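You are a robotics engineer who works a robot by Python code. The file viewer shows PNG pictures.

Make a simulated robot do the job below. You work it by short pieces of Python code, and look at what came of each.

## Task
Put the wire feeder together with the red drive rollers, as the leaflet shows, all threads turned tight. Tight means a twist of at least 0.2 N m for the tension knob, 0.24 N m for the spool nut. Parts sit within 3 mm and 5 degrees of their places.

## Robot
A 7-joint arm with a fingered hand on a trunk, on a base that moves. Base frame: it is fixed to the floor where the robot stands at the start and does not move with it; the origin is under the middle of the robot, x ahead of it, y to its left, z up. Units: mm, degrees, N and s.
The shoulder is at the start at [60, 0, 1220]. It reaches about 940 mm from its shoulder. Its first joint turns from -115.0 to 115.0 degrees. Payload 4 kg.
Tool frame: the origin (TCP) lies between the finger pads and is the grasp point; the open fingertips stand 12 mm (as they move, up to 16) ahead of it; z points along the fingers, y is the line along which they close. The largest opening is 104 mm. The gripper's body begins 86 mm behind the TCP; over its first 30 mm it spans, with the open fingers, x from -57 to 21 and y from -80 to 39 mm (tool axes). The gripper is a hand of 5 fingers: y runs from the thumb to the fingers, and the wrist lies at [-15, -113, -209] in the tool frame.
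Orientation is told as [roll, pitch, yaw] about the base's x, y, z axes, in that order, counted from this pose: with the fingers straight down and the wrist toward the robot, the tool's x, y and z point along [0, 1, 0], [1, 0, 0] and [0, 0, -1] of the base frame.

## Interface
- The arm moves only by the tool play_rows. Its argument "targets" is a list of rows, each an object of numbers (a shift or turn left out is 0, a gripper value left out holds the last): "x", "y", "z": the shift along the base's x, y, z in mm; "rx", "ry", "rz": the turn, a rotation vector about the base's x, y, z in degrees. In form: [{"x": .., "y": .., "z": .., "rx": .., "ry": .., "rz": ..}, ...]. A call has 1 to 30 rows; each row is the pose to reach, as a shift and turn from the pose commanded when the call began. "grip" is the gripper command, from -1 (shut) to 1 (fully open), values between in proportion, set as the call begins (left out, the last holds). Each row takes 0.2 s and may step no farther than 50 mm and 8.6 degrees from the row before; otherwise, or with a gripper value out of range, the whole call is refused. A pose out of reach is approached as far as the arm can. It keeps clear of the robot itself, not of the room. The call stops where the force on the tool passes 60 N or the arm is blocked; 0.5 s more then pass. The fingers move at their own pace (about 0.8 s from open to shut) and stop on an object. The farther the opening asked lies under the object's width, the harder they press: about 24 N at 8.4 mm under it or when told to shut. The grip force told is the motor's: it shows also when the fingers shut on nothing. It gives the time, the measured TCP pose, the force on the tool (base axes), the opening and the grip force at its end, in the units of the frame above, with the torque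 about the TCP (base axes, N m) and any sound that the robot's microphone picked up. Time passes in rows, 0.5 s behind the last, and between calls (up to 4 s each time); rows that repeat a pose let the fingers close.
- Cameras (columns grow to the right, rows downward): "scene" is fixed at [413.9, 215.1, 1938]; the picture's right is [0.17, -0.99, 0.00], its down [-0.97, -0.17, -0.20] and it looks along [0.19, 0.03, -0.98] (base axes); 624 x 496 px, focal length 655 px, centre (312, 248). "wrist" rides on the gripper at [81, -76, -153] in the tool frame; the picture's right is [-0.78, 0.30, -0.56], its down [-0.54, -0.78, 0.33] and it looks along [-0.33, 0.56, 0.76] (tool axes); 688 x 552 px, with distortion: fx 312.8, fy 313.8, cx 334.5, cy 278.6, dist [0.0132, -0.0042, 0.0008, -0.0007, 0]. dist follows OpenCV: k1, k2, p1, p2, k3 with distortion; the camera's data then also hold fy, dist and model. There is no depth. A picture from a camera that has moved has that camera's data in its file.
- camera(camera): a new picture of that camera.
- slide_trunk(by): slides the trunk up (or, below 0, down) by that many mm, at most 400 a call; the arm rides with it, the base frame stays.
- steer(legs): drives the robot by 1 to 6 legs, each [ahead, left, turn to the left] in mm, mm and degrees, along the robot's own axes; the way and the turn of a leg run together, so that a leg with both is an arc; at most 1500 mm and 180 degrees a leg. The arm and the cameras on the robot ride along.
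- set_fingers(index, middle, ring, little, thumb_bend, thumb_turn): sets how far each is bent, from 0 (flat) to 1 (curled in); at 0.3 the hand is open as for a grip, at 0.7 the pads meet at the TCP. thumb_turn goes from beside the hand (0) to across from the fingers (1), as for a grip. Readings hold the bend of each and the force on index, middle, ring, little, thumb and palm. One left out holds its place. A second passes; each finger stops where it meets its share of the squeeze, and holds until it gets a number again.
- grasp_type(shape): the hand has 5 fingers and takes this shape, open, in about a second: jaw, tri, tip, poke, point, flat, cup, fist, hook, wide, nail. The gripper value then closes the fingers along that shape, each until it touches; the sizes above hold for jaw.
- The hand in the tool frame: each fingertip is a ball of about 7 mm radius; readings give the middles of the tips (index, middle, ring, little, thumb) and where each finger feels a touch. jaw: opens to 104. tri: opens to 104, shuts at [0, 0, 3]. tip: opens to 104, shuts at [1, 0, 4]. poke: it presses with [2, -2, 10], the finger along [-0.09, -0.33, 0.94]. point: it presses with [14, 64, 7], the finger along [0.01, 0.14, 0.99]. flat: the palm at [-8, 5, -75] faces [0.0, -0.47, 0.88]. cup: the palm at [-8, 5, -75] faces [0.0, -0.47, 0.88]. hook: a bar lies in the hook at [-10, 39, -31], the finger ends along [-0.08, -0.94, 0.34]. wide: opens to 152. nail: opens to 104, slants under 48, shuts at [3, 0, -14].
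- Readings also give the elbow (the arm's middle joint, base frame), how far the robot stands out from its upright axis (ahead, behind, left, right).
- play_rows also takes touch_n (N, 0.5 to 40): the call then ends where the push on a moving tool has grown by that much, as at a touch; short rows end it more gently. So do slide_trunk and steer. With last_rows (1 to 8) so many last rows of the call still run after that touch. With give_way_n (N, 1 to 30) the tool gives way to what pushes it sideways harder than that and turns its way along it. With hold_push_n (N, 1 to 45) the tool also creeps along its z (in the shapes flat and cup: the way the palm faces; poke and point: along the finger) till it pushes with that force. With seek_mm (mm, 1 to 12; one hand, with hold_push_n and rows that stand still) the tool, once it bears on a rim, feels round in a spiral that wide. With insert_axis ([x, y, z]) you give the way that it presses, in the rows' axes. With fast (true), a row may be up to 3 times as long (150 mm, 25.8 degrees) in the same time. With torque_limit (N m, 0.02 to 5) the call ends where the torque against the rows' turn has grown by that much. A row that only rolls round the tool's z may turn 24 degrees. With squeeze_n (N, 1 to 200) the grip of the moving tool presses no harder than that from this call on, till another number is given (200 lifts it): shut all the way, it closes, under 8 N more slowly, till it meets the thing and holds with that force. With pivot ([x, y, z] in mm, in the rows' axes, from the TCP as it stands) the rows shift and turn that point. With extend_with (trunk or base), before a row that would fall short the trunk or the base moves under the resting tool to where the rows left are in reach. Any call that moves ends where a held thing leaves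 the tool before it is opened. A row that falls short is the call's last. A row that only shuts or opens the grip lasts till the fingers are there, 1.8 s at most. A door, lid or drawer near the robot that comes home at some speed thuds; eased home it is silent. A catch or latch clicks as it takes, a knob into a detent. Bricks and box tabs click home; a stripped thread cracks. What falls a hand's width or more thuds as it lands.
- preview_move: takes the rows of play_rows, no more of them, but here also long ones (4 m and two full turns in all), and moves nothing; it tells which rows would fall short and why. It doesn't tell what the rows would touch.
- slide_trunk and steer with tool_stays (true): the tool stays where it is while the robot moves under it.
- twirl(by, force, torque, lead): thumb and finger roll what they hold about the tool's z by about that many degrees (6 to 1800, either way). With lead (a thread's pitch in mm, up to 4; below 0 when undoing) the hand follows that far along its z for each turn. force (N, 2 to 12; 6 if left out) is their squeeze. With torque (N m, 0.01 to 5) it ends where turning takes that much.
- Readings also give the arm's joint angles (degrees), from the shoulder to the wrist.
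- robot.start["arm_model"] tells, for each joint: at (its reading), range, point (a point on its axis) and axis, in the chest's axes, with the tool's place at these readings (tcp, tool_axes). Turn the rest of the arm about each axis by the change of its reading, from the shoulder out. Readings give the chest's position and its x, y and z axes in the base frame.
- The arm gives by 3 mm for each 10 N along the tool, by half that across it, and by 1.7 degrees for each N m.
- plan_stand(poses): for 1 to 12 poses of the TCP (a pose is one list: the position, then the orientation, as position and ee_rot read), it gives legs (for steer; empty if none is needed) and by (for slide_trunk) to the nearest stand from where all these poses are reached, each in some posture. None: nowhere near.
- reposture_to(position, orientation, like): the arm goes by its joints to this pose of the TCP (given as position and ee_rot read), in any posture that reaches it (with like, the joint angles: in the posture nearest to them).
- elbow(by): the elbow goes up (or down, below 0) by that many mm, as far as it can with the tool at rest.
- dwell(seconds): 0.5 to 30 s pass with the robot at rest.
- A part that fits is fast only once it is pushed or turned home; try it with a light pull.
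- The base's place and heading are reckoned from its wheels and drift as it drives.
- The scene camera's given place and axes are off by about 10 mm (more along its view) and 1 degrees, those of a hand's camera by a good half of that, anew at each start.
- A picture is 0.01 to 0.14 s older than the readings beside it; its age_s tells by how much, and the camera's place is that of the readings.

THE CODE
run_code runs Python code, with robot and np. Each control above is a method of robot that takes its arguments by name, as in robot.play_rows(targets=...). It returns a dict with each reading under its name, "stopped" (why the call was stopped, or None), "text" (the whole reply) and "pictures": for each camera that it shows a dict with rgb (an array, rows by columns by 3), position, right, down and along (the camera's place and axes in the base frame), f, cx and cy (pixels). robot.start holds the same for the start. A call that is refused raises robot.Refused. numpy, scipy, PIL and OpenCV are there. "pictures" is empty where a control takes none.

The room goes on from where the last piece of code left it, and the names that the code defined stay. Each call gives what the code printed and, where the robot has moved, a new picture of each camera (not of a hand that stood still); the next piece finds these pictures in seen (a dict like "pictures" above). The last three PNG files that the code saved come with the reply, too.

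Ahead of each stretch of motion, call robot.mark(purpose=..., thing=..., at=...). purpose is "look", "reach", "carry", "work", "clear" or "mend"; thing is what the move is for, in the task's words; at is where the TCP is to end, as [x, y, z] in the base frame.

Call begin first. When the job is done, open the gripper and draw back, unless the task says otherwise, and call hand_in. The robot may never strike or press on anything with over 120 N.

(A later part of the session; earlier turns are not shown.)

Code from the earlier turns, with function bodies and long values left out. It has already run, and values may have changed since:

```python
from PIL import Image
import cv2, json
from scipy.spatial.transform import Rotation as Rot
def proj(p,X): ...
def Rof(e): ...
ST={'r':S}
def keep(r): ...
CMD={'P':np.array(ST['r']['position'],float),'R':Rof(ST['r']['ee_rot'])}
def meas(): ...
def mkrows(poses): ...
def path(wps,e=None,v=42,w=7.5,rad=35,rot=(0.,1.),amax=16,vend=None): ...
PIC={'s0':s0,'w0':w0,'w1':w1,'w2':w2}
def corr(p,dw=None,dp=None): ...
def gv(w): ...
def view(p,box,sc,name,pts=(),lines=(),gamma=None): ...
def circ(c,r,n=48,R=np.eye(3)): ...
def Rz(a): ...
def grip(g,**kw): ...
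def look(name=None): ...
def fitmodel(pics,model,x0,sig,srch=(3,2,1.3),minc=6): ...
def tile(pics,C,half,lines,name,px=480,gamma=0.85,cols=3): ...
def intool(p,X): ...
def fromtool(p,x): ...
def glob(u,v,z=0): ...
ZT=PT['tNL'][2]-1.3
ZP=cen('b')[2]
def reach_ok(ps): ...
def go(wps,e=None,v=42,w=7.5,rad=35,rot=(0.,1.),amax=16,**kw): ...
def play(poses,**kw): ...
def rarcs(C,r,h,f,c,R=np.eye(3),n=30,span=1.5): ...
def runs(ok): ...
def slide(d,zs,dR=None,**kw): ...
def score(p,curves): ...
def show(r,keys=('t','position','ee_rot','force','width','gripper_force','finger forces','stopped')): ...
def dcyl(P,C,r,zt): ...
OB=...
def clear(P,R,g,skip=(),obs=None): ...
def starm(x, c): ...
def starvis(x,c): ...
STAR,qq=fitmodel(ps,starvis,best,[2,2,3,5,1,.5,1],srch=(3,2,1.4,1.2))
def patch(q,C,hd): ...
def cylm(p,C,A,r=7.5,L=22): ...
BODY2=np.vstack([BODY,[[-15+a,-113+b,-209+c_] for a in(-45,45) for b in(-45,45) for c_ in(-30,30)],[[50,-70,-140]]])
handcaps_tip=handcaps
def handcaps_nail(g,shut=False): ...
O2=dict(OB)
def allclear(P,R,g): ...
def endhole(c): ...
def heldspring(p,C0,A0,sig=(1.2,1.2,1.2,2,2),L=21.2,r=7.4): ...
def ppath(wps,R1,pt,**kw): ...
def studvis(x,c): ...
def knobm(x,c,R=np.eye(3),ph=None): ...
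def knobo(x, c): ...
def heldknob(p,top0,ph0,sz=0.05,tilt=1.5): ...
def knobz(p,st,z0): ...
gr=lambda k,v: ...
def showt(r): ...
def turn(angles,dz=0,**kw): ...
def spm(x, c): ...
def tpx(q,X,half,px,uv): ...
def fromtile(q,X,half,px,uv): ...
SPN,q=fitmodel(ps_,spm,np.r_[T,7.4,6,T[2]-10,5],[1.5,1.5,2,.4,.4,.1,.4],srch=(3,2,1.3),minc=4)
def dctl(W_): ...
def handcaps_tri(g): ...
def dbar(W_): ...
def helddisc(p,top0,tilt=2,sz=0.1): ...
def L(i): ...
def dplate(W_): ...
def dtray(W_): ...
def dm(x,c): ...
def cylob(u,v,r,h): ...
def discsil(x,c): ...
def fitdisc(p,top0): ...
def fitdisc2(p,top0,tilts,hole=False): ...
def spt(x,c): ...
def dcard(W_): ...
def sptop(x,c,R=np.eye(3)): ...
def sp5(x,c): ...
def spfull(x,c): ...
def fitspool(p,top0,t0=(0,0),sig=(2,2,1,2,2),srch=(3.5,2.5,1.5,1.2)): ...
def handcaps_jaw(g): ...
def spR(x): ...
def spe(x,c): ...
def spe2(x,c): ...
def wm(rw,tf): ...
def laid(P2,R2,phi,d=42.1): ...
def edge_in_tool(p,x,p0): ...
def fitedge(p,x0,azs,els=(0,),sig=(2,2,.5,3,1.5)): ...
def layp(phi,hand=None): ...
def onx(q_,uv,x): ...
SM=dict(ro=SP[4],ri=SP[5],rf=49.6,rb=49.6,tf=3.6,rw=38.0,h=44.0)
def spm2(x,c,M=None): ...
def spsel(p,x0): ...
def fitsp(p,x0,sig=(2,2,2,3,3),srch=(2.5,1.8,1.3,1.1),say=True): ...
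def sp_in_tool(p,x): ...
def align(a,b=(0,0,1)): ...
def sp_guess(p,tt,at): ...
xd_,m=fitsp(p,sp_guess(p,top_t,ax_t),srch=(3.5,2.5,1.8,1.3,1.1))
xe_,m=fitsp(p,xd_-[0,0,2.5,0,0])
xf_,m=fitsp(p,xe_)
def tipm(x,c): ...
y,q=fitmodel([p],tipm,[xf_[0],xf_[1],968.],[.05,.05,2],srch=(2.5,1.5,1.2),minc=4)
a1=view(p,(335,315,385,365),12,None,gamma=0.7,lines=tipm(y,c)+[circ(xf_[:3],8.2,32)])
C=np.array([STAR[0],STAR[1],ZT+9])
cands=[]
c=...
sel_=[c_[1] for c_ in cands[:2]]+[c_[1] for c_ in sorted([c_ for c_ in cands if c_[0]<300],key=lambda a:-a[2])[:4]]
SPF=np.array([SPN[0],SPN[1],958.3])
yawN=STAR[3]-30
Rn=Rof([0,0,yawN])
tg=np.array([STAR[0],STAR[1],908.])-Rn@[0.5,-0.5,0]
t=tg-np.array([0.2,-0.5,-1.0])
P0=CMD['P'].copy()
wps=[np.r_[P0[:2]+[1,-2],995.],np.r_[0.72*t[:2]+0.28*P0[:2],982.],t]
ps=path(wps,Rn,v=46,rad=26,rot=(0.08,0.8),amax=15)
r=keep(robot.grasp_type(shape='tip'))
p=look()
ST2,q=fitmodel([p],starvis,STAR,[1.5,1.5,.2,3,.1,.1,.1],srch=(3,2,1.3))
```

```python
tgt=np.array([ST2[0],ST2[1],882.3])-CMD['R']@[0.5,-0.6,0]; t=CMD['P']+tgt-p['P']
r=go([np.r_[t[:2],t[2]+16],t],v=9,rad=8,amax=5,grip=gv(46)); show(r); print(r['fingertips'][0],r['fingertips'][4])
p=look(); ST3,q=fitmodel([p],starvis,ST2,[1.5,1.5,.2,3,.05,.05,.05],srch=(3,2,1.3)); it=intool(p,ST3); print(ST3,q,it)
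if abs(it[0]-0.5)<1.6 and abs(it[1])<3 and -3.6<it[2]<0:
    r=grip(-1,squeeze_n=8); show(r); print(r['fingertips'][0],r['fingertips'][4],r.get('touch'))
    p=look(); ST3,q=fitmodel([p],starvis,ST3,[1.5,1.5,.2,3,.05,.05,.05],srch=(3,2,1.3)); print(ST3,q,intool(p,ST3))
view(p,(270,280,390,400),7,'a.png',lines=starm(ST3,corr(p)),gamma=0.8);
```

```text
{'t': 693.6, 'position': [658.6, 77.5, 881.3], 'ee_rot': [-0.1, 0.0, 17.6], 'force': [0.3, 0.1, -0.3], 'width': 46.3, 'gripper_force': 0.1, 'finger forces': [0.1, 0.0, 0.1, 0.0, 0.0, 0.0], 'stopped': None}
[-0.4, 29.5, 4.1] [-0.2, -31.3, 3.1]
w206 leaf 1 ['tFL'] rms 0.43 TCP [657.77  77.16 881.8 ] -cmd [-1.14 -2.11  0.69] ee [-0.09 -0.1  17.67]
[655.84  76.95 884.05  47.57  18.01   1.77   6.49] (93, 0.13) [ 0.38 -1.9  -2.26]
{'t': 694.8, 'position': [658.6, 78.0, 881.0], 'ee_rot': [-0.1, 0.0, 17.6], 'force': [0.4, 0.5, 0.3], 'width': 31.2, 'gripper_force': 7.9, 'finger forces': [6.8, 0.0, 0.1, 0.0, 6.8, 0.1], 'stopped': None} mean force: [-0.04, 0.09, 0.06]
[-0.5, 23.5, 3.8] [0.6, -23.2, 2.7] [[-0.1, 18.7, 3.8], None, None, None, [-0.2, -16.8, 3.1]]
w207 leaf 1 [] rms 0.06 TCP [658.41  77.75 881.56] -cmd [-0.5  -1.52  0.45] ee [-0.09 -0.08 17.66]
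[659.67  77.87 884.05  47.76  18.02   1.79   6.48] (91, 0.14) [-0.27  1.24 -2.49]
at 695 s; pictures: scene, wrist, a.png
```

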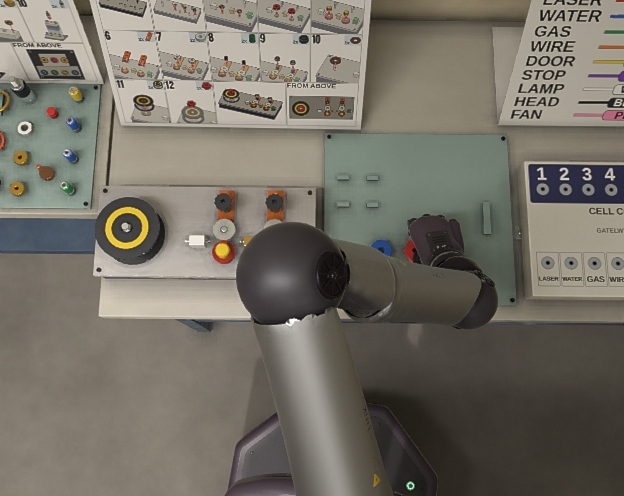

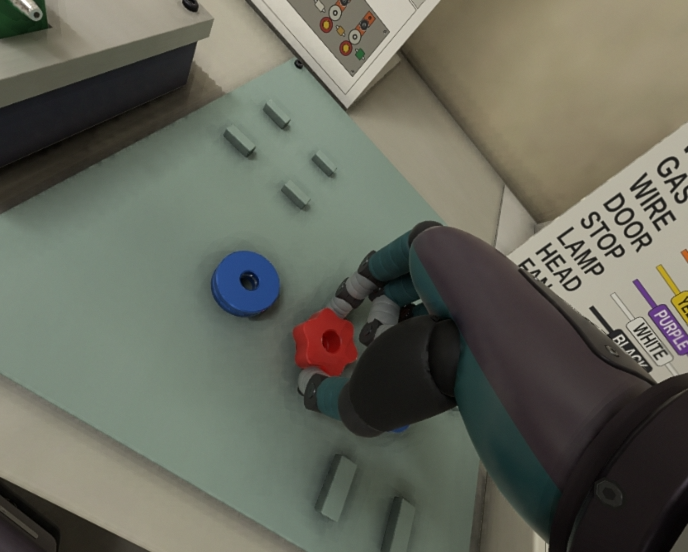

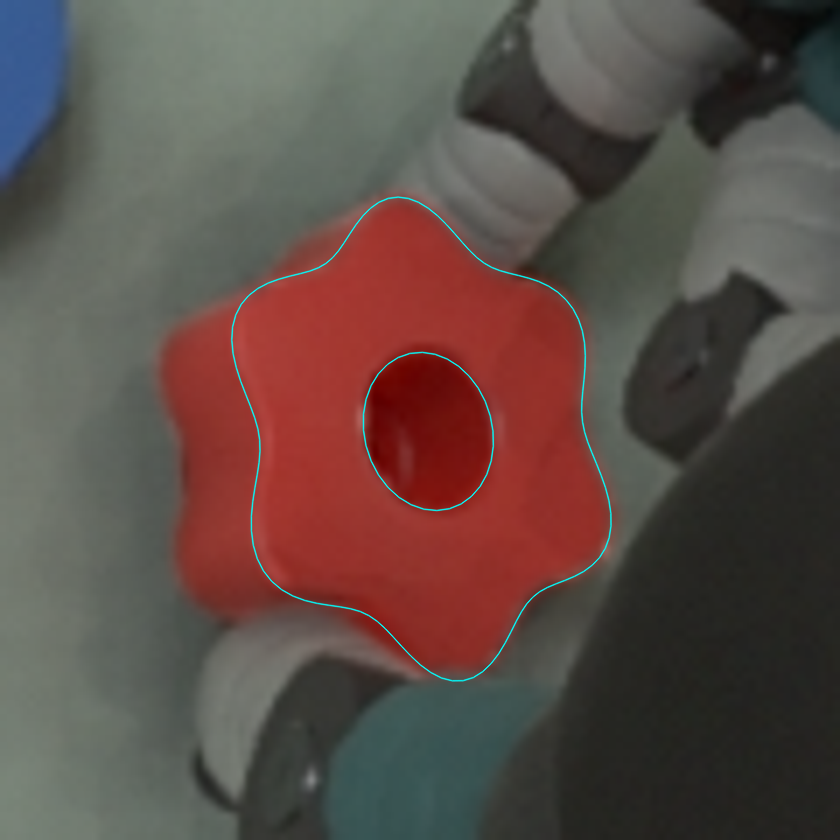

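```python
NM=dict(r=18.02,a=1.79,h=13.0)
def nutm(x,c,M=None):
    # x,y,ztop,tiltx,tilty,phase
    M=M or NM; R=Rot.from_euler('xy',x[3:5],degrees=True).as_matrix(); d=x[:2]-c['position'][:2]; a0=np.arctan2(d[1],d[0])
    def lob(t,z): r=M['r']+M['a']*np.cos(6*(t-np.radians(x[5]))); return x[:3]+np.c_[r*np.cos(t),r*np.sin(t),z+0*t]@R.T
    return [lob(a0+np.linspace(-1.45,1.45,60),0),circ(x[:3],6.5,32,R),lob(a0+np.pi+np.linspace(-0.45,1.0,30)*M.get('s',1),-M['h'])]
c=corr(p); x0=np.r_[ST3[:3],0,0,ST3[3]]
for s_ in(1,-1):
    NM['s']=s_; print(s_,proj(c,nutm(x0,c)[2][[0,-1]]))
NM['s']=1 if proj(c,nutm(x0,c,dict(NM,s=1))[2])[:,1].max()<proj(c,nutm(x0,c,dict(NM,s=-1))[2])[:,1].max() else -1
best=max(np.arange(10,16,.25),key=lambda h:score(p,nutm(x0,c,dict(NM,h=h))[2:])); NM['h']=best; print(NM)
def fitnut(p,x0,sig=(2,2,.7,4,4,6),srch=(3,2,1.5,1.2)):
    x,q=fitmodel([p],nutm,x0,sig,srch=srch,minc=5); a=Rot.from_euler('xy',x[3:5],degrees=True).as_matrix()[:,2]
    print(p['name'],'nut',x,q,'tool',intool(p,x),'foot',x[:3]-17.7*a); return x
xn0=fitnut(p,x0); pg=p
robot.mark(purpose='carry',thing='spool nut',at=[float(SPN[0]),float(SPN[1]),978.0])
P0=CMD['P'].copy()
r=play([(P0+[0,0,z],CMD['R']) for z in (2.5,7,12)]); show(r); print(r['fingertips'][0],r['fingertips'][4],r.get('touch'))
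p=look(); xn1=fitnut(p,np.r_[fromtool(p,intool(pg,xn0)),xn0[3:]])
view(p,(270,280,390,400),7,'a.png',lines=nutm(xn1,corr(p)),gamma=0.8);
```

```text
1 [[293.07 339.05]
 [313.56 373.06]]
-1 [[298.99 367.15]
 [298.48 324.35]]
{'r': 18.02, 'a': 1.79, 'h': np.float64(12.25), 's': -1}
w207 nut [659.76  77.83 883.96  -0.05   0.24  47.58] (120, 0.15) tool [-0.33  1.31 -2.39] foot [659.69  77.81 866.26]
{'t': 696.1, 'position': [657.6, 76.2, 894.2], 'ee_rot': [-0.1, 0.0, 17.6], 'force': [-0.6, -0.4, -0.7], 'width': 31.4, 'gripper_force': 7.7, 'finger forces': [7.2, 0.1, 0.0, 0.1, 7.2, 0.0], 'stopped': None}
[-0.5, 23.5, 3.8] [0.6, -23.2, 2.7] [[0.4, 18.7, 3.4], None, None, None, [-0.2, -17.1, 2.9]]
w208 leaf 1 ['pFR'] rms 0.05 TCP [657.46  77.57 893.68] -cmd [-1.45 -1.7   0.57] ee [-0.08 -0.04 17.62]
w208 nut [659.17  77.33 895.87  -0.59   1.35  47.29] (119, 0.15) tool [-0.74  1.56 -2.18] foot [658.75  77.15 878.17]
at 696 s; pictures: scene, wrist, a.png
```

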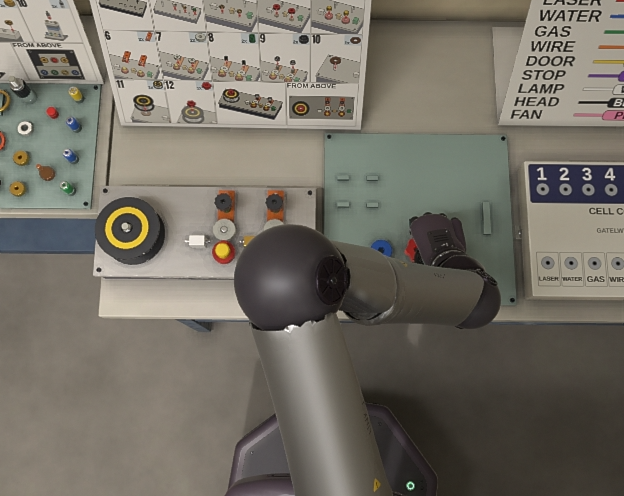

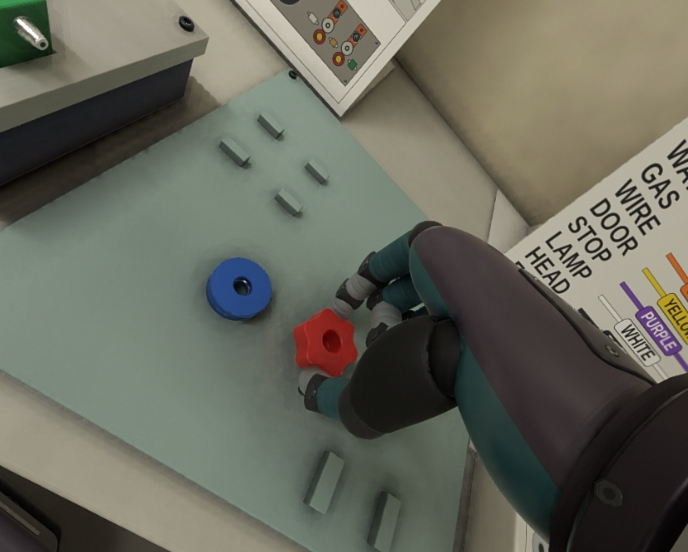

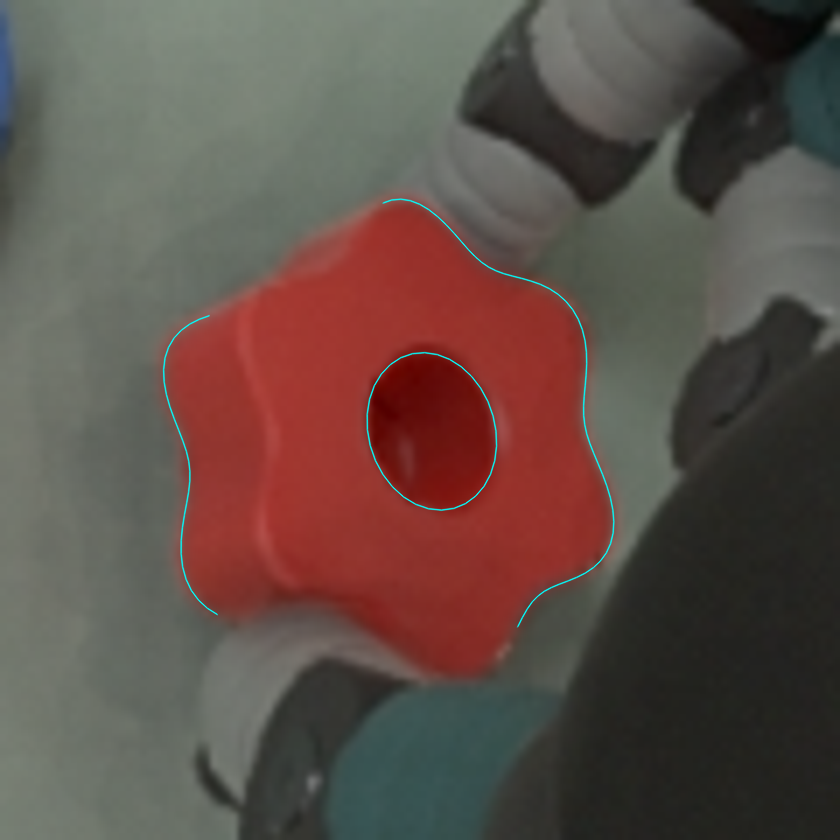

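```python
ntop=intool(p,xn1); nax=p['R'].T@Rot.from_euler('xy',xn1[3:5],degrees=True).as_matrix()[:,2]; nfoot=ntop-17.7*nax
Rend=Rof([0.3,-0.6,20.])
tend=np.array([SPN[0],SPN[1],SPN[2]+4.5])-Rend@nfoot-np.array([0.4,-1.4,-1.0])
wps=[glob(70,-245,907-ZP),glob(138,-130,922-ZP),glob(140,75,966-ZP),glob(66,156,tend[2]+4-ZP),tend]
ps=path(wps,Rend,v=30,w=5,rad=55,rot=(0.1,0.8),amax=7); print(len(ps))
npts=np.vstack([circ(nfoot,15,16),circ(nfoot+[0,0,-5],20,16)])
print([clear(P_,R_,24,('tray','star','table'))[:2] for P_,R_ in ps]); print(min(min((round(float(f(BODY2@R_.T+P_).min()),1),k) for k,f in O2.items() if k!='star') for P_,R_ in ps))
nc=[min((round(float(f(npts@R_.T+P_).min()),1),k) for k,f in OB.items() if k not in('star','tray','table')) for P_,R_ in ps]; print(nc)
assert min(clear(P_,R_,24,('tray','star','table'))[0] for P_,R_ in ps)>9 and min(nc[:-5])[0]>9 and len(ps)<=30
reach_ok(ps)
r=play(ps); show(r); print(r['fingertips'][0],r['fingertips'][4],r.get('touch'),r['joint angles'])
p=look(); a_=p['R']@nax; xn2=fitnut(p,np.r_[fromtool(p,ntop),np.degrees(-a_[1]),np.degrees(a_[0]),xn1[5]+2.4])
view(p,(250,270,400,410),6,'a.png',lines=nutm(xn2,corr(p))+[circ(SPF,SM['ro'],48),circ(SPF,SM['ri'],48)],gamma=0.8);
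```

```text
26
[(34.3, 'blue1'), (34.4, 'blue1'), (29.5, 'blue1'), (28.9, 'blue1'), (29.6, 'rail2'), (26.6, 'rail1'), (29.3, 'rail2'), (40.7, 'rail2'), (31.6, 'plate'), (16.2, 'plate'), (20.5, 'plate'), (14.4, 'aR'), (14.5, 'aR'), (30.9, 'aR'), (20.8, 'aL'), (22.2, 'aL'), (32.9, 'plate'), (47.4, 'plate'), (29.9, 'spool'), (18.6, 'spool'), (19.9, 'spool'), (14.3, 'plate'), (11.1, 'plate'), (12.7, 'plate'), (15.5, 'plate'), (14.6, 'plate')]
(60.5, 'knobR')
[(18.9, 'blue1'), (17.8, 'blue1'), (19.7, 'blue1'), (27.4, 'blue1'), (19.5, 'rail2'), (21.0, 'rail2'), (24.4, 'rail1'), (30.2, 'rail1'), (28.4, 'plate'), (23.1, 'plate'), (27.8, 'plate'), (28.5, 'aR'), (28.9, 'aR'), (37.4, 'aL'), (28.9, 'aL'), (29.3, 'aL'), (36.3, 'aL'), (47.7, 'aL'), (29.9, 'spool'), (14.5, 'spool'), (15.0, 'spool'), (8.9, 'plate'), (5.8, 'plate'), (5.2, 'plate'), (5.6, 'plate'), (5.5, 'plate')]
{'t': 701.9, 'position': [602.1, 532.9, 988.8], 'ee_rot': [0.1, -0.7, 19.9], 'force': [0.2, 0.0, 0.1], 'width': 30.7, 'gripper_force': 8.8, 'finger forces': [7.4, 0.0, 0.0, 0.1, 7.3, 0.0], 'stopped': None}
[0.8, 23.1, 4.4] [0.6, -23.2, 2.7] [[1.0, 17.1, 3.9], None, None, None, [0.2, -18.2, 2.8]] [-85.4, 57.2, -49.4, 97.5, -109.8, -15.2, 159.0]
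w209 leaf 11 ['pFL', 'pNL'] rms 0.07 TCP [602.65 531.21 987.19] -cmd [-0.15 -2.83 -0.48] ee [ 0.03 -0.62 19.81]
w209 nut [603.05 531.78 990.46  -1.16   0.38  49.07] (122, 0.17) tool [ 0.41  0.61 -3.26] foot [602.93 531.42 972.76]
at 702 s; pictures: scene, wrist, a.png
```

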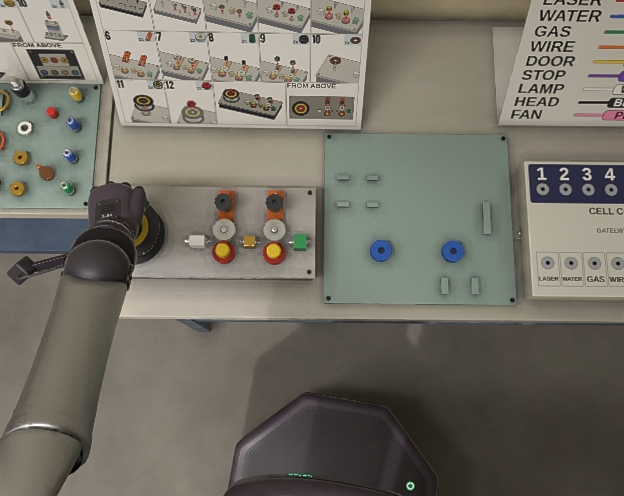

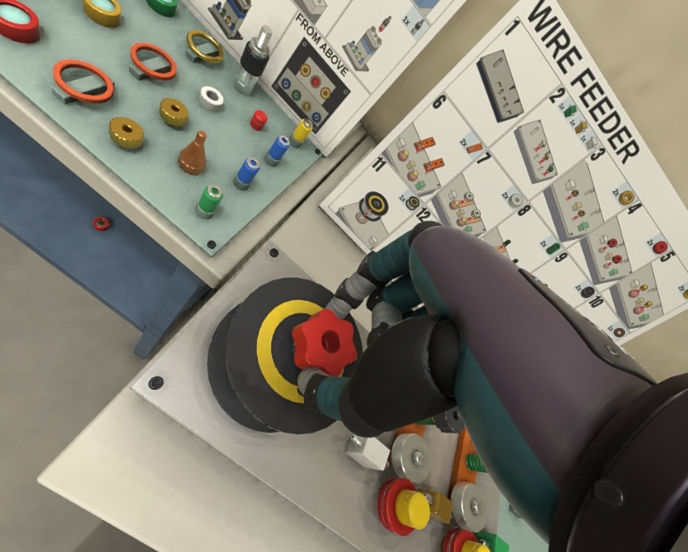

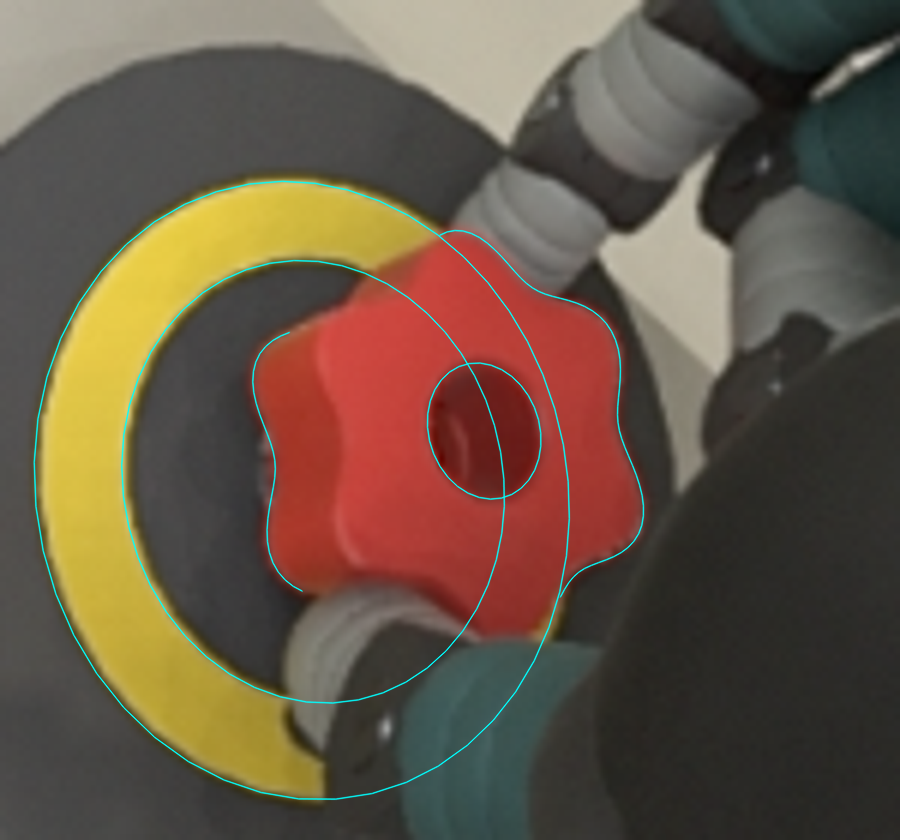

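```python
print([l for l in ST['r']['text'].split('\n') if 'allow' in l or 'elbow' in l])
x0=xn2.copy(); x0[:3]=fromtool(p,[-0.1,1.1,-2.35]); xn2=fitnut(p,x0,sig=(2,2,.05,4,4,6))
c=corr(p); D=np.zeros((552,688),np.uint8); cv2.fillPoly(D,[np.array([(288,325),(325,300),(345,270),(420,220),(688,220),(688,552),(345,552),(340,425),(292,415)],np.int32)],1)
def vis(cv):
    uv=proj(c,cv); return D[np.clip(uv[:,1].astype(int),0,551),np.clip(uv[:,0].astype(int),0,687)]==0
x0=np.r_[SPF,0,0]; sel=[(k,g) for k,cv in enumerate(spm2(x0,c)[:5]) for g in runs(vis(cv))]; m=lambda x,c:[spm2(x,c)[k][g] for k,g in sel]
for sg in((2,2,2,1,1),(.3,.3,2,.3,.3)):
    x,q=fitmodel([p],m,x0,sg,srch=(2.5,1.8,1.2),minc=5); print('spool',x,q,'top over plate',x[2]-ZP)
view(p,(190,260,400,450),5,'a.png',lines=m(x,c)+nutm(xn2,c),gamma=0.8);
```

```text
['elbow: [226.4, 414.1, 1413.4]', "joints allow a turn about the tool's z of: [0.0, 0.0]"]
w209 nut [603.53 531.52 989.57  -1.36  -0.5   49.03] (122, 0.18) tool [-0.    0.96 -2.36] foot [603.68 531.1  971.87]
spool [605.03 532.05 958.42  -0.25  -0.06] (139, 0.18) top over plate 49.03926170153386
spool [605.01 532.05 958.46  -0.22  -0.06] (139, 0.17) top over plate 49.081145826337206
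at 702 s; pictures: a.png
```

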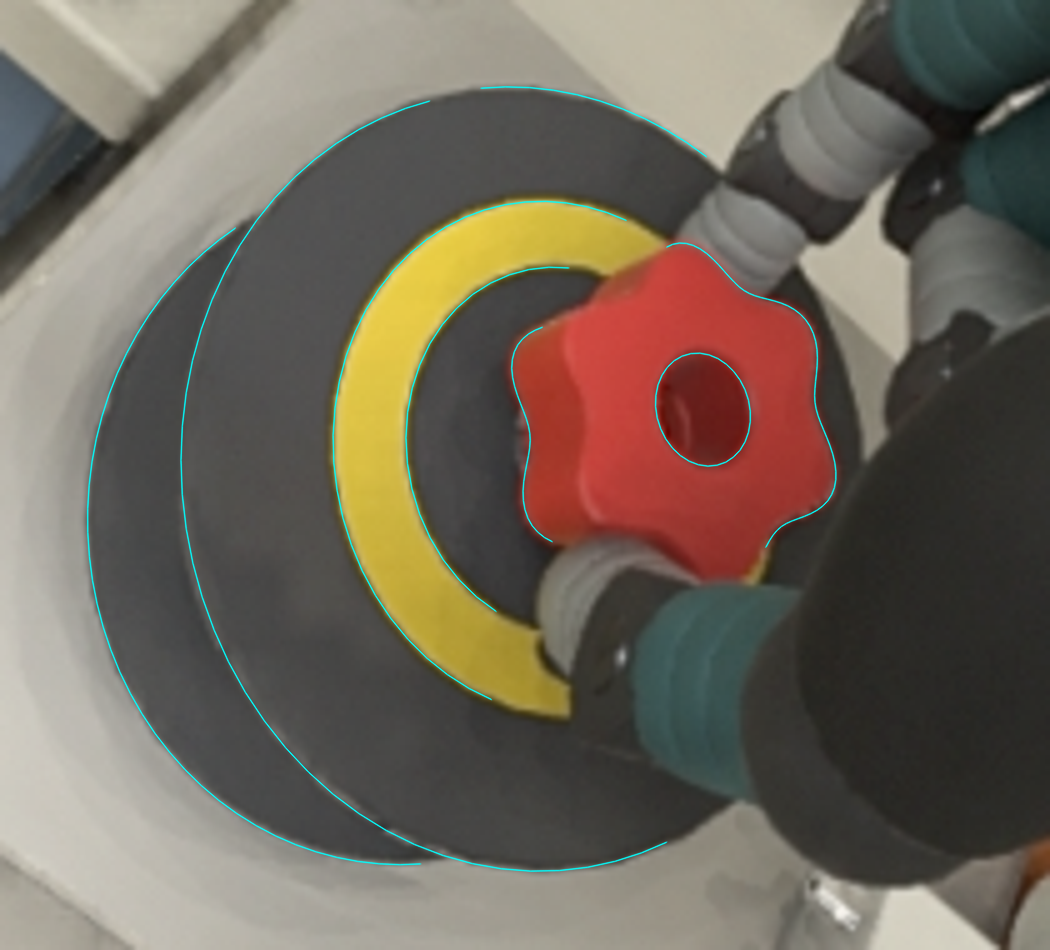

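```python
am=robot.start['arm_model']; print(am if not isinstance(am,dict) else {k:v for k,v in am.items()})
P0=CMD['P']; R_=CMD['R']
for a in(-60,-30,30,60):
    print(a,robot.preview_move(targets=mkrows([(P0+[0,0,-12],R_)]+[(P0+[0,0,-12],Rz(a*s)@R_) for s in(.25,.5,.75,1)]))['text'].split('\n')[0])
print(ST['r']['text'])
```

```text
{'at': [-12.11, -2.32, 0.57, 116.01, -14.89, 30.85, 23.06], 'range': [[-112.0, 112.0], [-18.0, 155.0], [-147.0, 147.0], [2.0, 152.0], [-164.0, 164.0], [-115.0, 115.0], [-172.0, 172.0]], 'point': [[59.2, -0.9, -99.8], [59.2, -1.0, 0.2], [54.9, -1.9, 105.1], [45.0, -4.2, 349.9], [145.1, 18.3, 305.0], [357.9, 66.2, 209.5], [400.0, 66.2, 153.7]], 'axis': [[0.0007, 0.0008, -1.0], [-0.2097, 0.9778, 0.0006], [-0.0403, -0.0093, 0.9991], [-0.2195, 0.9756, 0.0002], [0.8938, 0.2012, -0.4009], [-0.3127, 0.9203, -0.2352], [0.6023, 0.0006, -0.7982]], 'slides': [False, False, False, False, False, False, False], 'tcp': [471.5, 81.4, 0.4], 'tool_axes': [[0.0, 1.0, 0.0008], [1.0, 0.0, 0.0007], [0.0007, 0.0008, -1.0]]}
-60 would fall short: row 2, 3, 4, 5 (row 2: joint 7 at its end (1 is at the shoulder); short by 0.0 mm and 6.0 degrees; another posture of the arm reaches the last pose; with extend_with the robot looks for a place from which the rows are in reach)
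-30 would fall short: row 3, 4, 5 (row 3: joint 7 at its end (1 is at the shoulder); short by 0.0 mm and 6.0 degrees; another posture of the arm reaches the last pose; with extend_with the robot looks for a place from which the rows are in reach)
30 every row is in reach
60 every row is in reach
t: 701.9
position: [602.1, 532.9, 988.8]
ee_rot: [0.1, -0.7, 19.9]
force: [0.2, 0.0, 0.1]
ft_torque: [-0.02, 0.02, 0.02]
width: 30.7
gripper_force: 8.8
shape: tip
bend: [0.57, 1.0, 1.0, 1.0, 0.59, 1.0]
finger forces: [7.4, 0.0, 0.0, 0.1, 7.3, 0.0]
fingertips: [[0.8, 23.1, 4.4], [-9.1, -2.1, -58.8], [-25.0, -3.3, -64.6], [-37.6, -4.3, -70.1], [0.6, -23.2, 2.7]]
touch: [[1.0, 17.1, 3.9], -, -, -, [0.2, -18.2, 2.8]]
joint angles: [-85.4, 57.2, -49.4, 97.5, -109.8, -15.2, 159.0]
elbow: [226.4, 414.1, 1413.4]
joints allow a turn about the tool's z of: [0.0, 0.0]
trunk travel left (down, up): [-803.0, 187.0]
robot x, y, heading: [146.4, 120.0, 0.2]
stands out: [505.0, 276.0, 447.0, 276.0]
chest position: [144.4, 122.0, 1221.9]
chest axes: [[1.0, 0.0007, -0.0008], [-0.0007, 1.0, -0.0023], [0.0008, 0.0023, 1.0]]
at 702 s; pictures: scene, wrist
```

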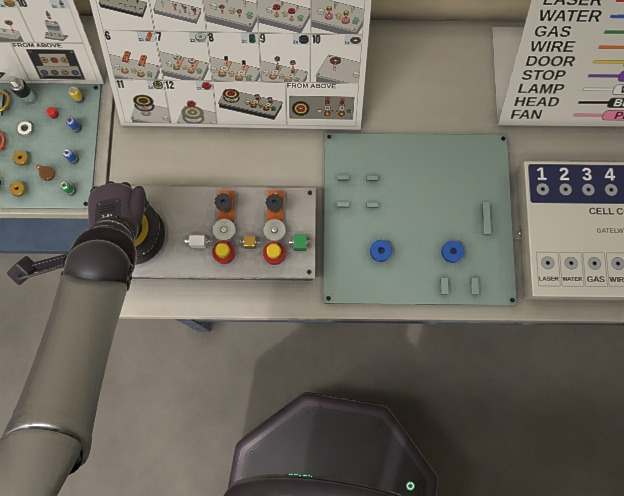

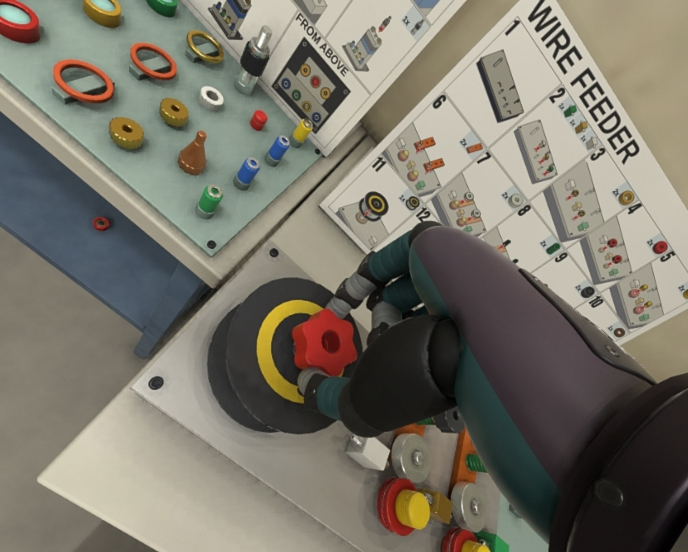

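```python
a_=Rot.from_euler('xy',xn2[3:5],degrees=True).as_matrix()[:,2]; ntop=intool(p,xn2); nax=p['R'].T@a_; nfoot=ntop-17.7*nax
R1=Rot.from_euler('xy',[1.1,0.6],degrees=True).as_matrix()@CMD['R']
F0=CMD['P']+CMD['R']@nfoot; d=np.r_[np.array([604.7,532.3])-fromtool(p,nfoot)[:2],0]; print(d)
zs=[0.8,2.5,4,5.3,6.6,7.9,9.2,10.5,11.8,13.1]
ps=[(F0+d*(0.85 if i==0 else 1)-[0,0,z]-R1@nfoot,R1) for i,z in enumerate(zs)]
r=play(ps,touch_n=2.5); showt(r); print(r['fingertips'][0],r['fingertips'][4],r.get('touch'))
p=look(); xn3=fitnut(p,np.r_[fromtool(p,ntop),0,0,xn2[5]],sig=(2,2,.15,4,4,6))
view(p,(250,270,400,410),6,'a.png',lines=nutm(xn3,corr(p))+[circ(np.r_[605.0,532.05,958.45],SM['ri'],48)],gamma=0.8);
```

```text
[1.02 1.2  0.  ]
{'t': 703.9, 'position': [602.9, 532.8, 981.3], 'ee_rot': [1.5, -0.8, 19.8], 'force': [0.3, 0.1, -0.5], 'ft_torque': [0.02, 0.0, -0.01], 'width': 30.2, 'gripper_force': 7.7, 'finger forces': [7.5, 0.0, 0.0, 0.0, 7.3, 0.0], 'stopped': "stopped in row 7: the force on the tool changed by as much as was asked; the commanded pose now lies on the row's line, as far along as the tool got"}
[0.8, 23.1, 4.4] [0.6, -22.2, 3.0] [[1.0, 18.8, 4.2], None, None, None, [1.6, -17.2, 3.1]]
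w210 leaf 13 ['pFL', 'pNL'] rms 0.07 TCP [603.74 532.07 979.98] -cmd [-0.23 -2.87 -1.32] ee [ 1.45 -0.74 19.83]
w210 nut [604.74 532.9  982.42  -1.56  -0.34  48.92] (123, 0.16) tool [ 0.5   1.25 -2.42] foot [604.84 532.42 964.73]
at 704 s; pictures: scene, wrist, a.png
```

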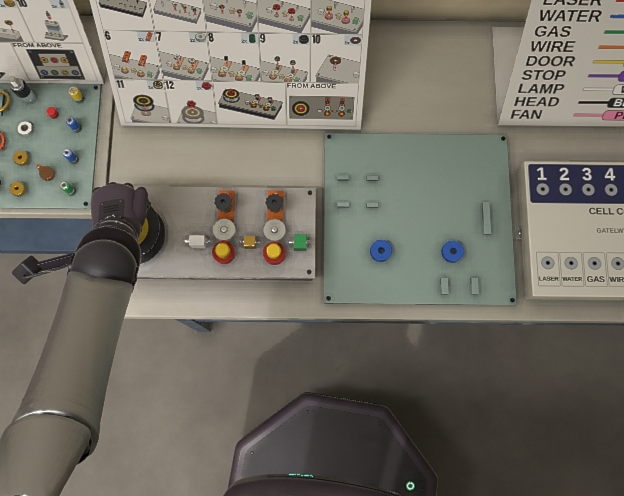

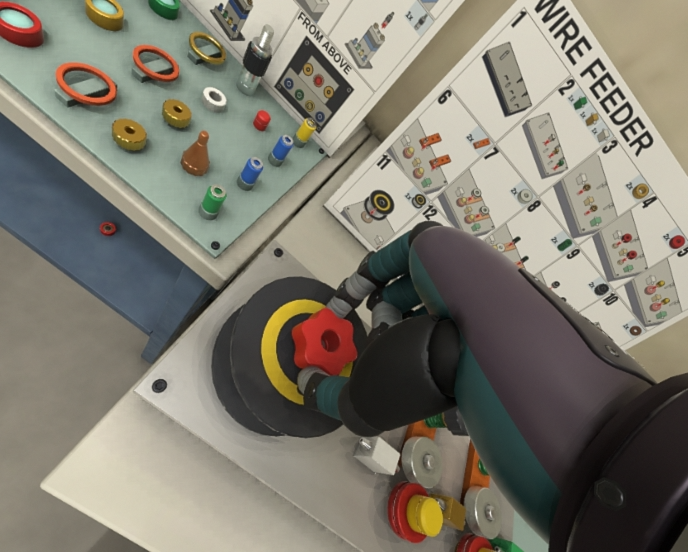

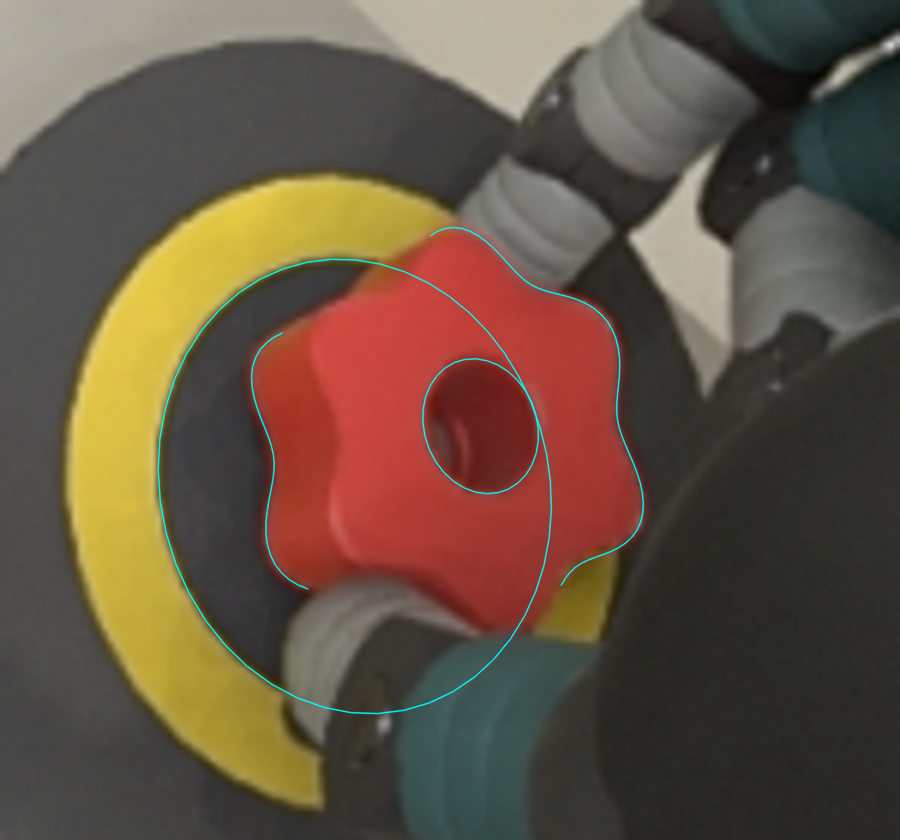

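```python
r=slide([0,0],[0.8,1.6,2.4,3.2,4.0],touch_n=3); showt(r); print(r['fingertips'][0],r['fingertips'][4],r.get('touch'))
p=look(); xn4=fitnut(p,np.r_[fromtool(p,intool(PIC['w210'],xn3)),xn3[3:]],sig=(.5,.5,1,4,4,6))
```

```text
{'t': 705.3, 'position': [603.2, 533.0, 981.1], 'ee_rot': [1.5, -0.8, 19.8], 'force': [-0.8, -0.6, 0.8], 'ft_torque': [0.01, 0.01, 0.01], 'width': 30.2, 'gripper_force': 8.0, 'finger forces': [7.1, 0.1, 0.0, 0.0, 7.8, 0.0], 'stopped': "stopped in row 5: the force on the tool changed by as much as was asked; the commanded pose now lies on the row's line, as far along as the tool got"}
[0.2, 22.8, 4.2] [0.6, -22.2, 3.0] [[0.8, 17.0, 4.4], None, None, None, [1.1, -17.8, 3.4]]
w211 leaf 13 ['pFL', 'pNL'] rms 0.06 TCP [604.05 532.3  979.72] -cmd [ 0.08 -2.64 -1.38] ee [ 1.44 -0.73 19.81]
w211 nut [604.59 532.91 982.62  -1.3   -0.01  48.85] (123, 0.13) tool [ 0.47  0.75 -2.88] foot [604.59 532.51 964.93]
at 705 s; pictures: scene, wrist
```

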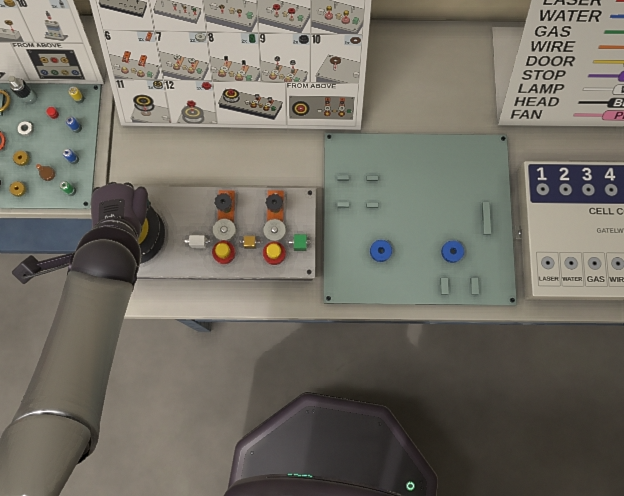

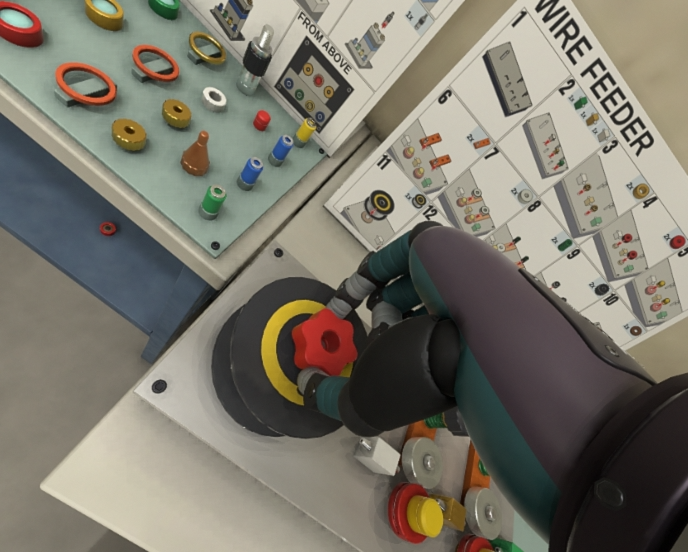

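```python
robot.mark(purpose='work',thing='spool nut',at=[float(SPN[0]),float(SPN[1]),974.0])
def tw(r): print('\n'.join(l for l in r['text'].split('\n') if not l.startswith(('chest','stands','robot x','trunk','elbow','bend'))))
r=keep(robot.twirl(by=380,force=6,lead=1.8)); tw(r); CMD['P'],CMD['R']=meas()
p=look()
def nutfree(p,z0):
    c=corr(p); x0=max([np.r_[604.7,532.4,z,0,0,ph] for z in np.arange(z0-4,z0+3.1,.5) for ph in np.arange(0,60,3.)],key=lambda x:score(p,nutm(x,c)))
    return fitnut(p,x0,sig=(.25,.25,1.5,1.5,1.5,6),srch=(2,1.5,1.2))
xn5=nutfree(p,981)
view(p,(250,270,400,410),6,'a.png',lines=nutm(xn5,corr(p)),gamma=0.8);
```

```text
t: 725.8
position: [604.3, 534.0, 977.4]
ee_rot: [1.5, -0.8, 19.8]
force: [0.0, -0.2, -0.2]
ft_torque: [-0.01, 0.03, -0.04]
width: 35.2
gripper_force: 0.1
shape: tip
finger forces: [0.1, 0.0, 0.0, 0.1, 0.1, 0.0]
fingertips: [[7.5, 25.9, 3.9], [-8.3, -2.6, -50.3], [-25.0, -5.9, -59.0], [-36.5, -6.7, -64.8], [-7.2, -25.5, 4.3]]
joint angles: [-82.1, 56.2, -44.8, 97.4, -106.2, -12.2, 154.1]
fingers rolled: 380.0
strokes: 10
w212 leaf 13 ['pFL', 'pNL'] rms 0.06 TCP [604.72 532.63 978.21] -cmd [ 0.42 -1.37  0.81] ee [ 1.49 -0.73 19.82]
w212 nut [604.72 532.71 980.21  -0.34  -0.85   8.16] (122, 0.14) tool [ 0.13  0.05 -2.  ] foot [604.98 532.6  962.51]
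at 726 s; pictures: scene, wrist, a.png
```

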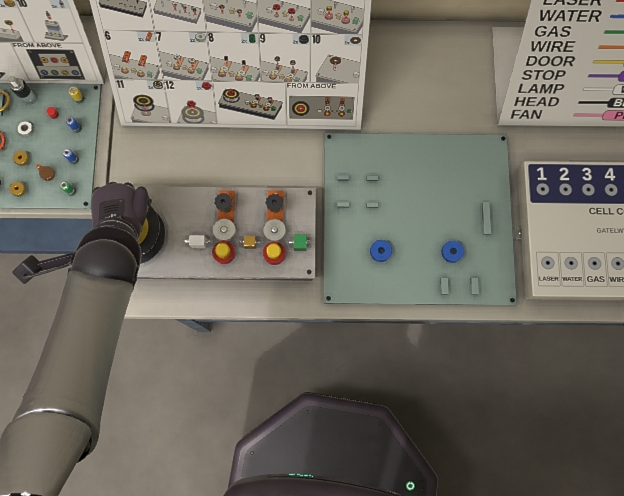

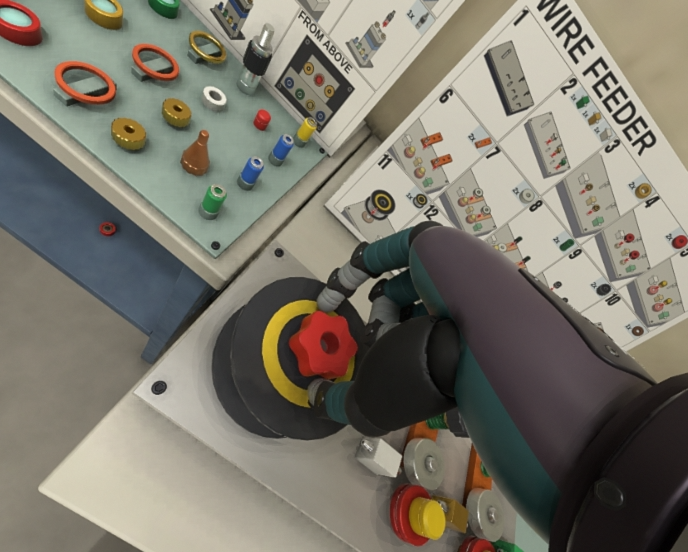

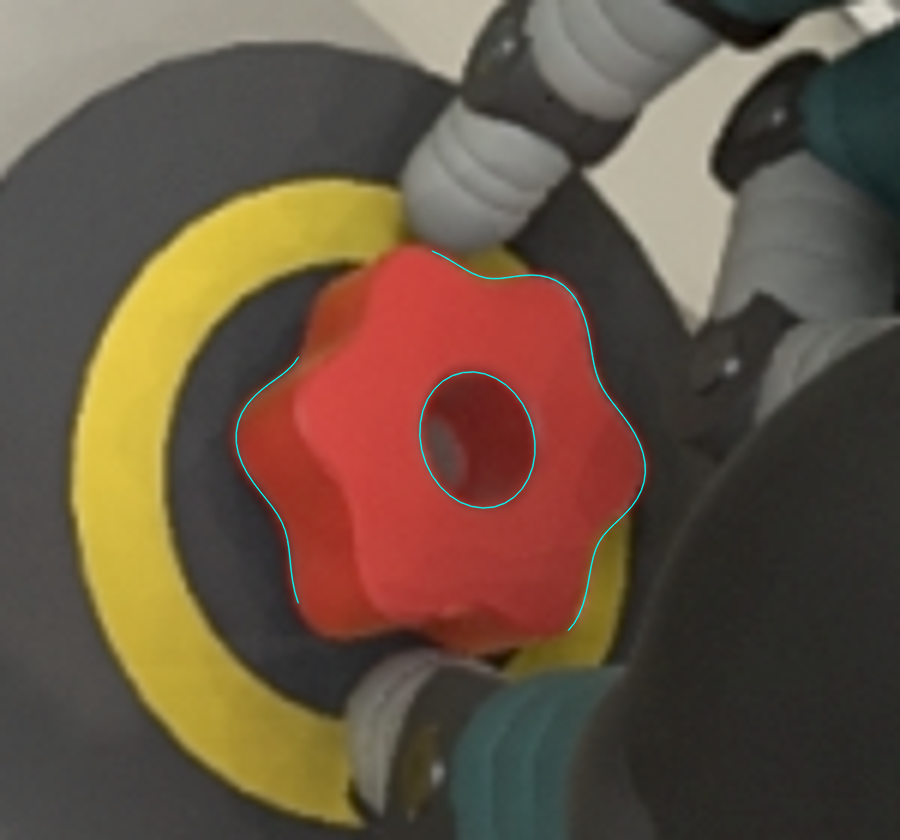

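```python
r=keep(robot.twirl(by=860,force=6,lead=2.0)); tw(r); CMD['P'],CMD['R']=meas()
p=look(); xn6=nutfree(p,976.5)
view(p,(250,270,400,410),6,'a.png',lines=nutm(xn6,corr(p))+[circ(np.r_[605.0,532.05,958.45],SM['ri'],48)],gamma=0.8);
```

```text
t: 758.1
position: [603.5, 534.0, 976.0]
ee_rot: [1.4, -0.7, 19.9]
force: [0.9, -0.3, 0.3]
mean force: [1.08, 0.29, 0.1]
ft_torque: [-0.02, 0.01, -0.05]
width: 33.3
gripper_force: 8.4
shape: tip
finger forces: [8.6, 0.0, 0.1, 0.0, 7.8, 0.0]
fingertips: [[1.3, 22.4, 4.2], [-6.9, -2.4, -58.0], [-25.0, -3.6, -65.2], [-37.3, -5.2, -69.3], [0.0, -23.4, 2.8]]
touch: [[-0.4, 19.3, 4.0], -, -, -, [0.2, -18.9, 3.1]]
joint angles: [-81.7, 56.2, -44.2, 97.5, -105.5, -11.8, 153.1]
fingers rolled: 490.0
strokes: 12
stopped: the wrist has no room to roll
w213 leaf 13 ['pFL', 'pNL'] rms 0.06 TCP [604.28 532.41 975.52] -cmd [ 0.78 -1.59 -0.48] ee [ 1.46 -0.66 20.  ]
w213 nut [604.67 532.84 977.4   -1.7   -0.18   3.88] (117, 0.17) tool [ 0.32  0.53 -1.87] foot [604.73 532.32 959.71]
at 758 s; pictures: scene, wrist, a.png
```

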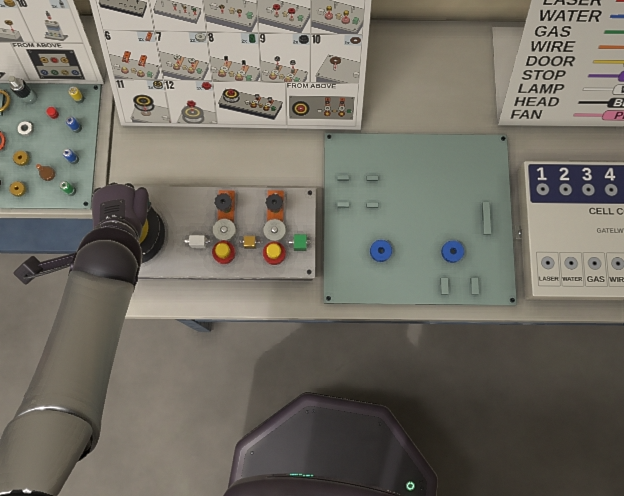

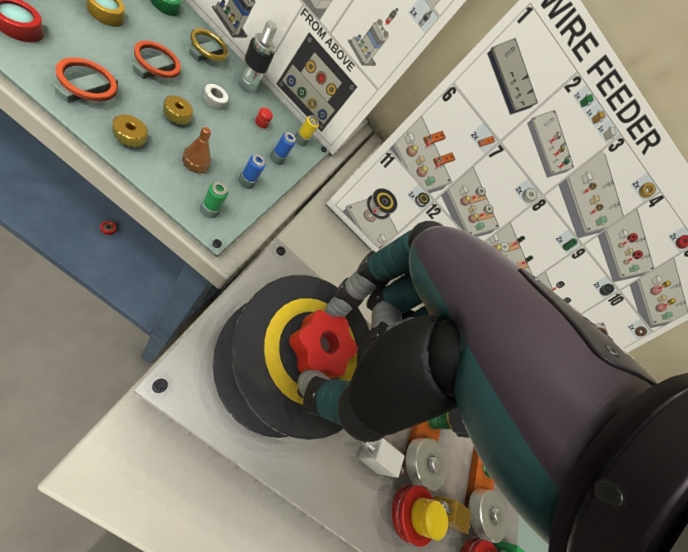

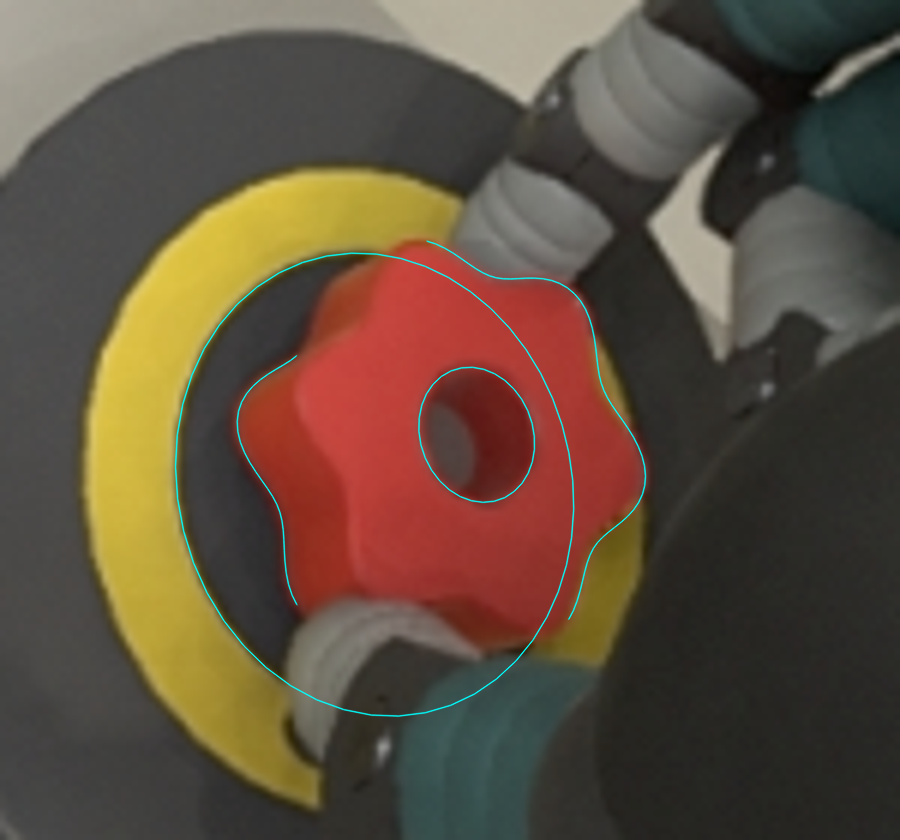

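```python
Nc=np.array([604.7,532.4,0]); P0=CMD['P'].copy()
for y1 in(110,140,170,200):
    seq=[(P0+[0,0,24],CMD['R'])]+[(P0+[0,0,24],Rof([0,0,y])) for y in np.linspace(20,y1,7)[1:]]+[(P0,Rof([0,0,y1]))]+[(P0,Rof([0,0,y])) for y in np.linspace(y1,-20,20)[1:]]
    tx=robot.preview_move(targets=mkrows(seq))['text'].split('\n')[0]; print(y1,np.linspace(y1,-20,20)[1:].round()[-8:],tx[:260])
```

```text
110 [ 28.  21.  14.   7.   1.  -6. -13. -20.] every row is in reach
140 [ 39.  31.  22.  14.   5.  -3. -12. -20.] every row is in reach
170 [ 50.  40.  30.  20.  10.   0. -10. -20.] every row is in reach
200 [ 61.  49.  38.  26.  15.   3.  -8. -20.] would fall short: row 7, 8, 9, 25, 26, 27 (row 7: joint 7 at its end (1 is at the shoulder); short by 0.0 mm and 170.0 degrees; another posture of the arm reaches the last pose; with extend_with the robot looks for a place from which the rows are in reach)
at 758 s; pictures: scene, wrist
```

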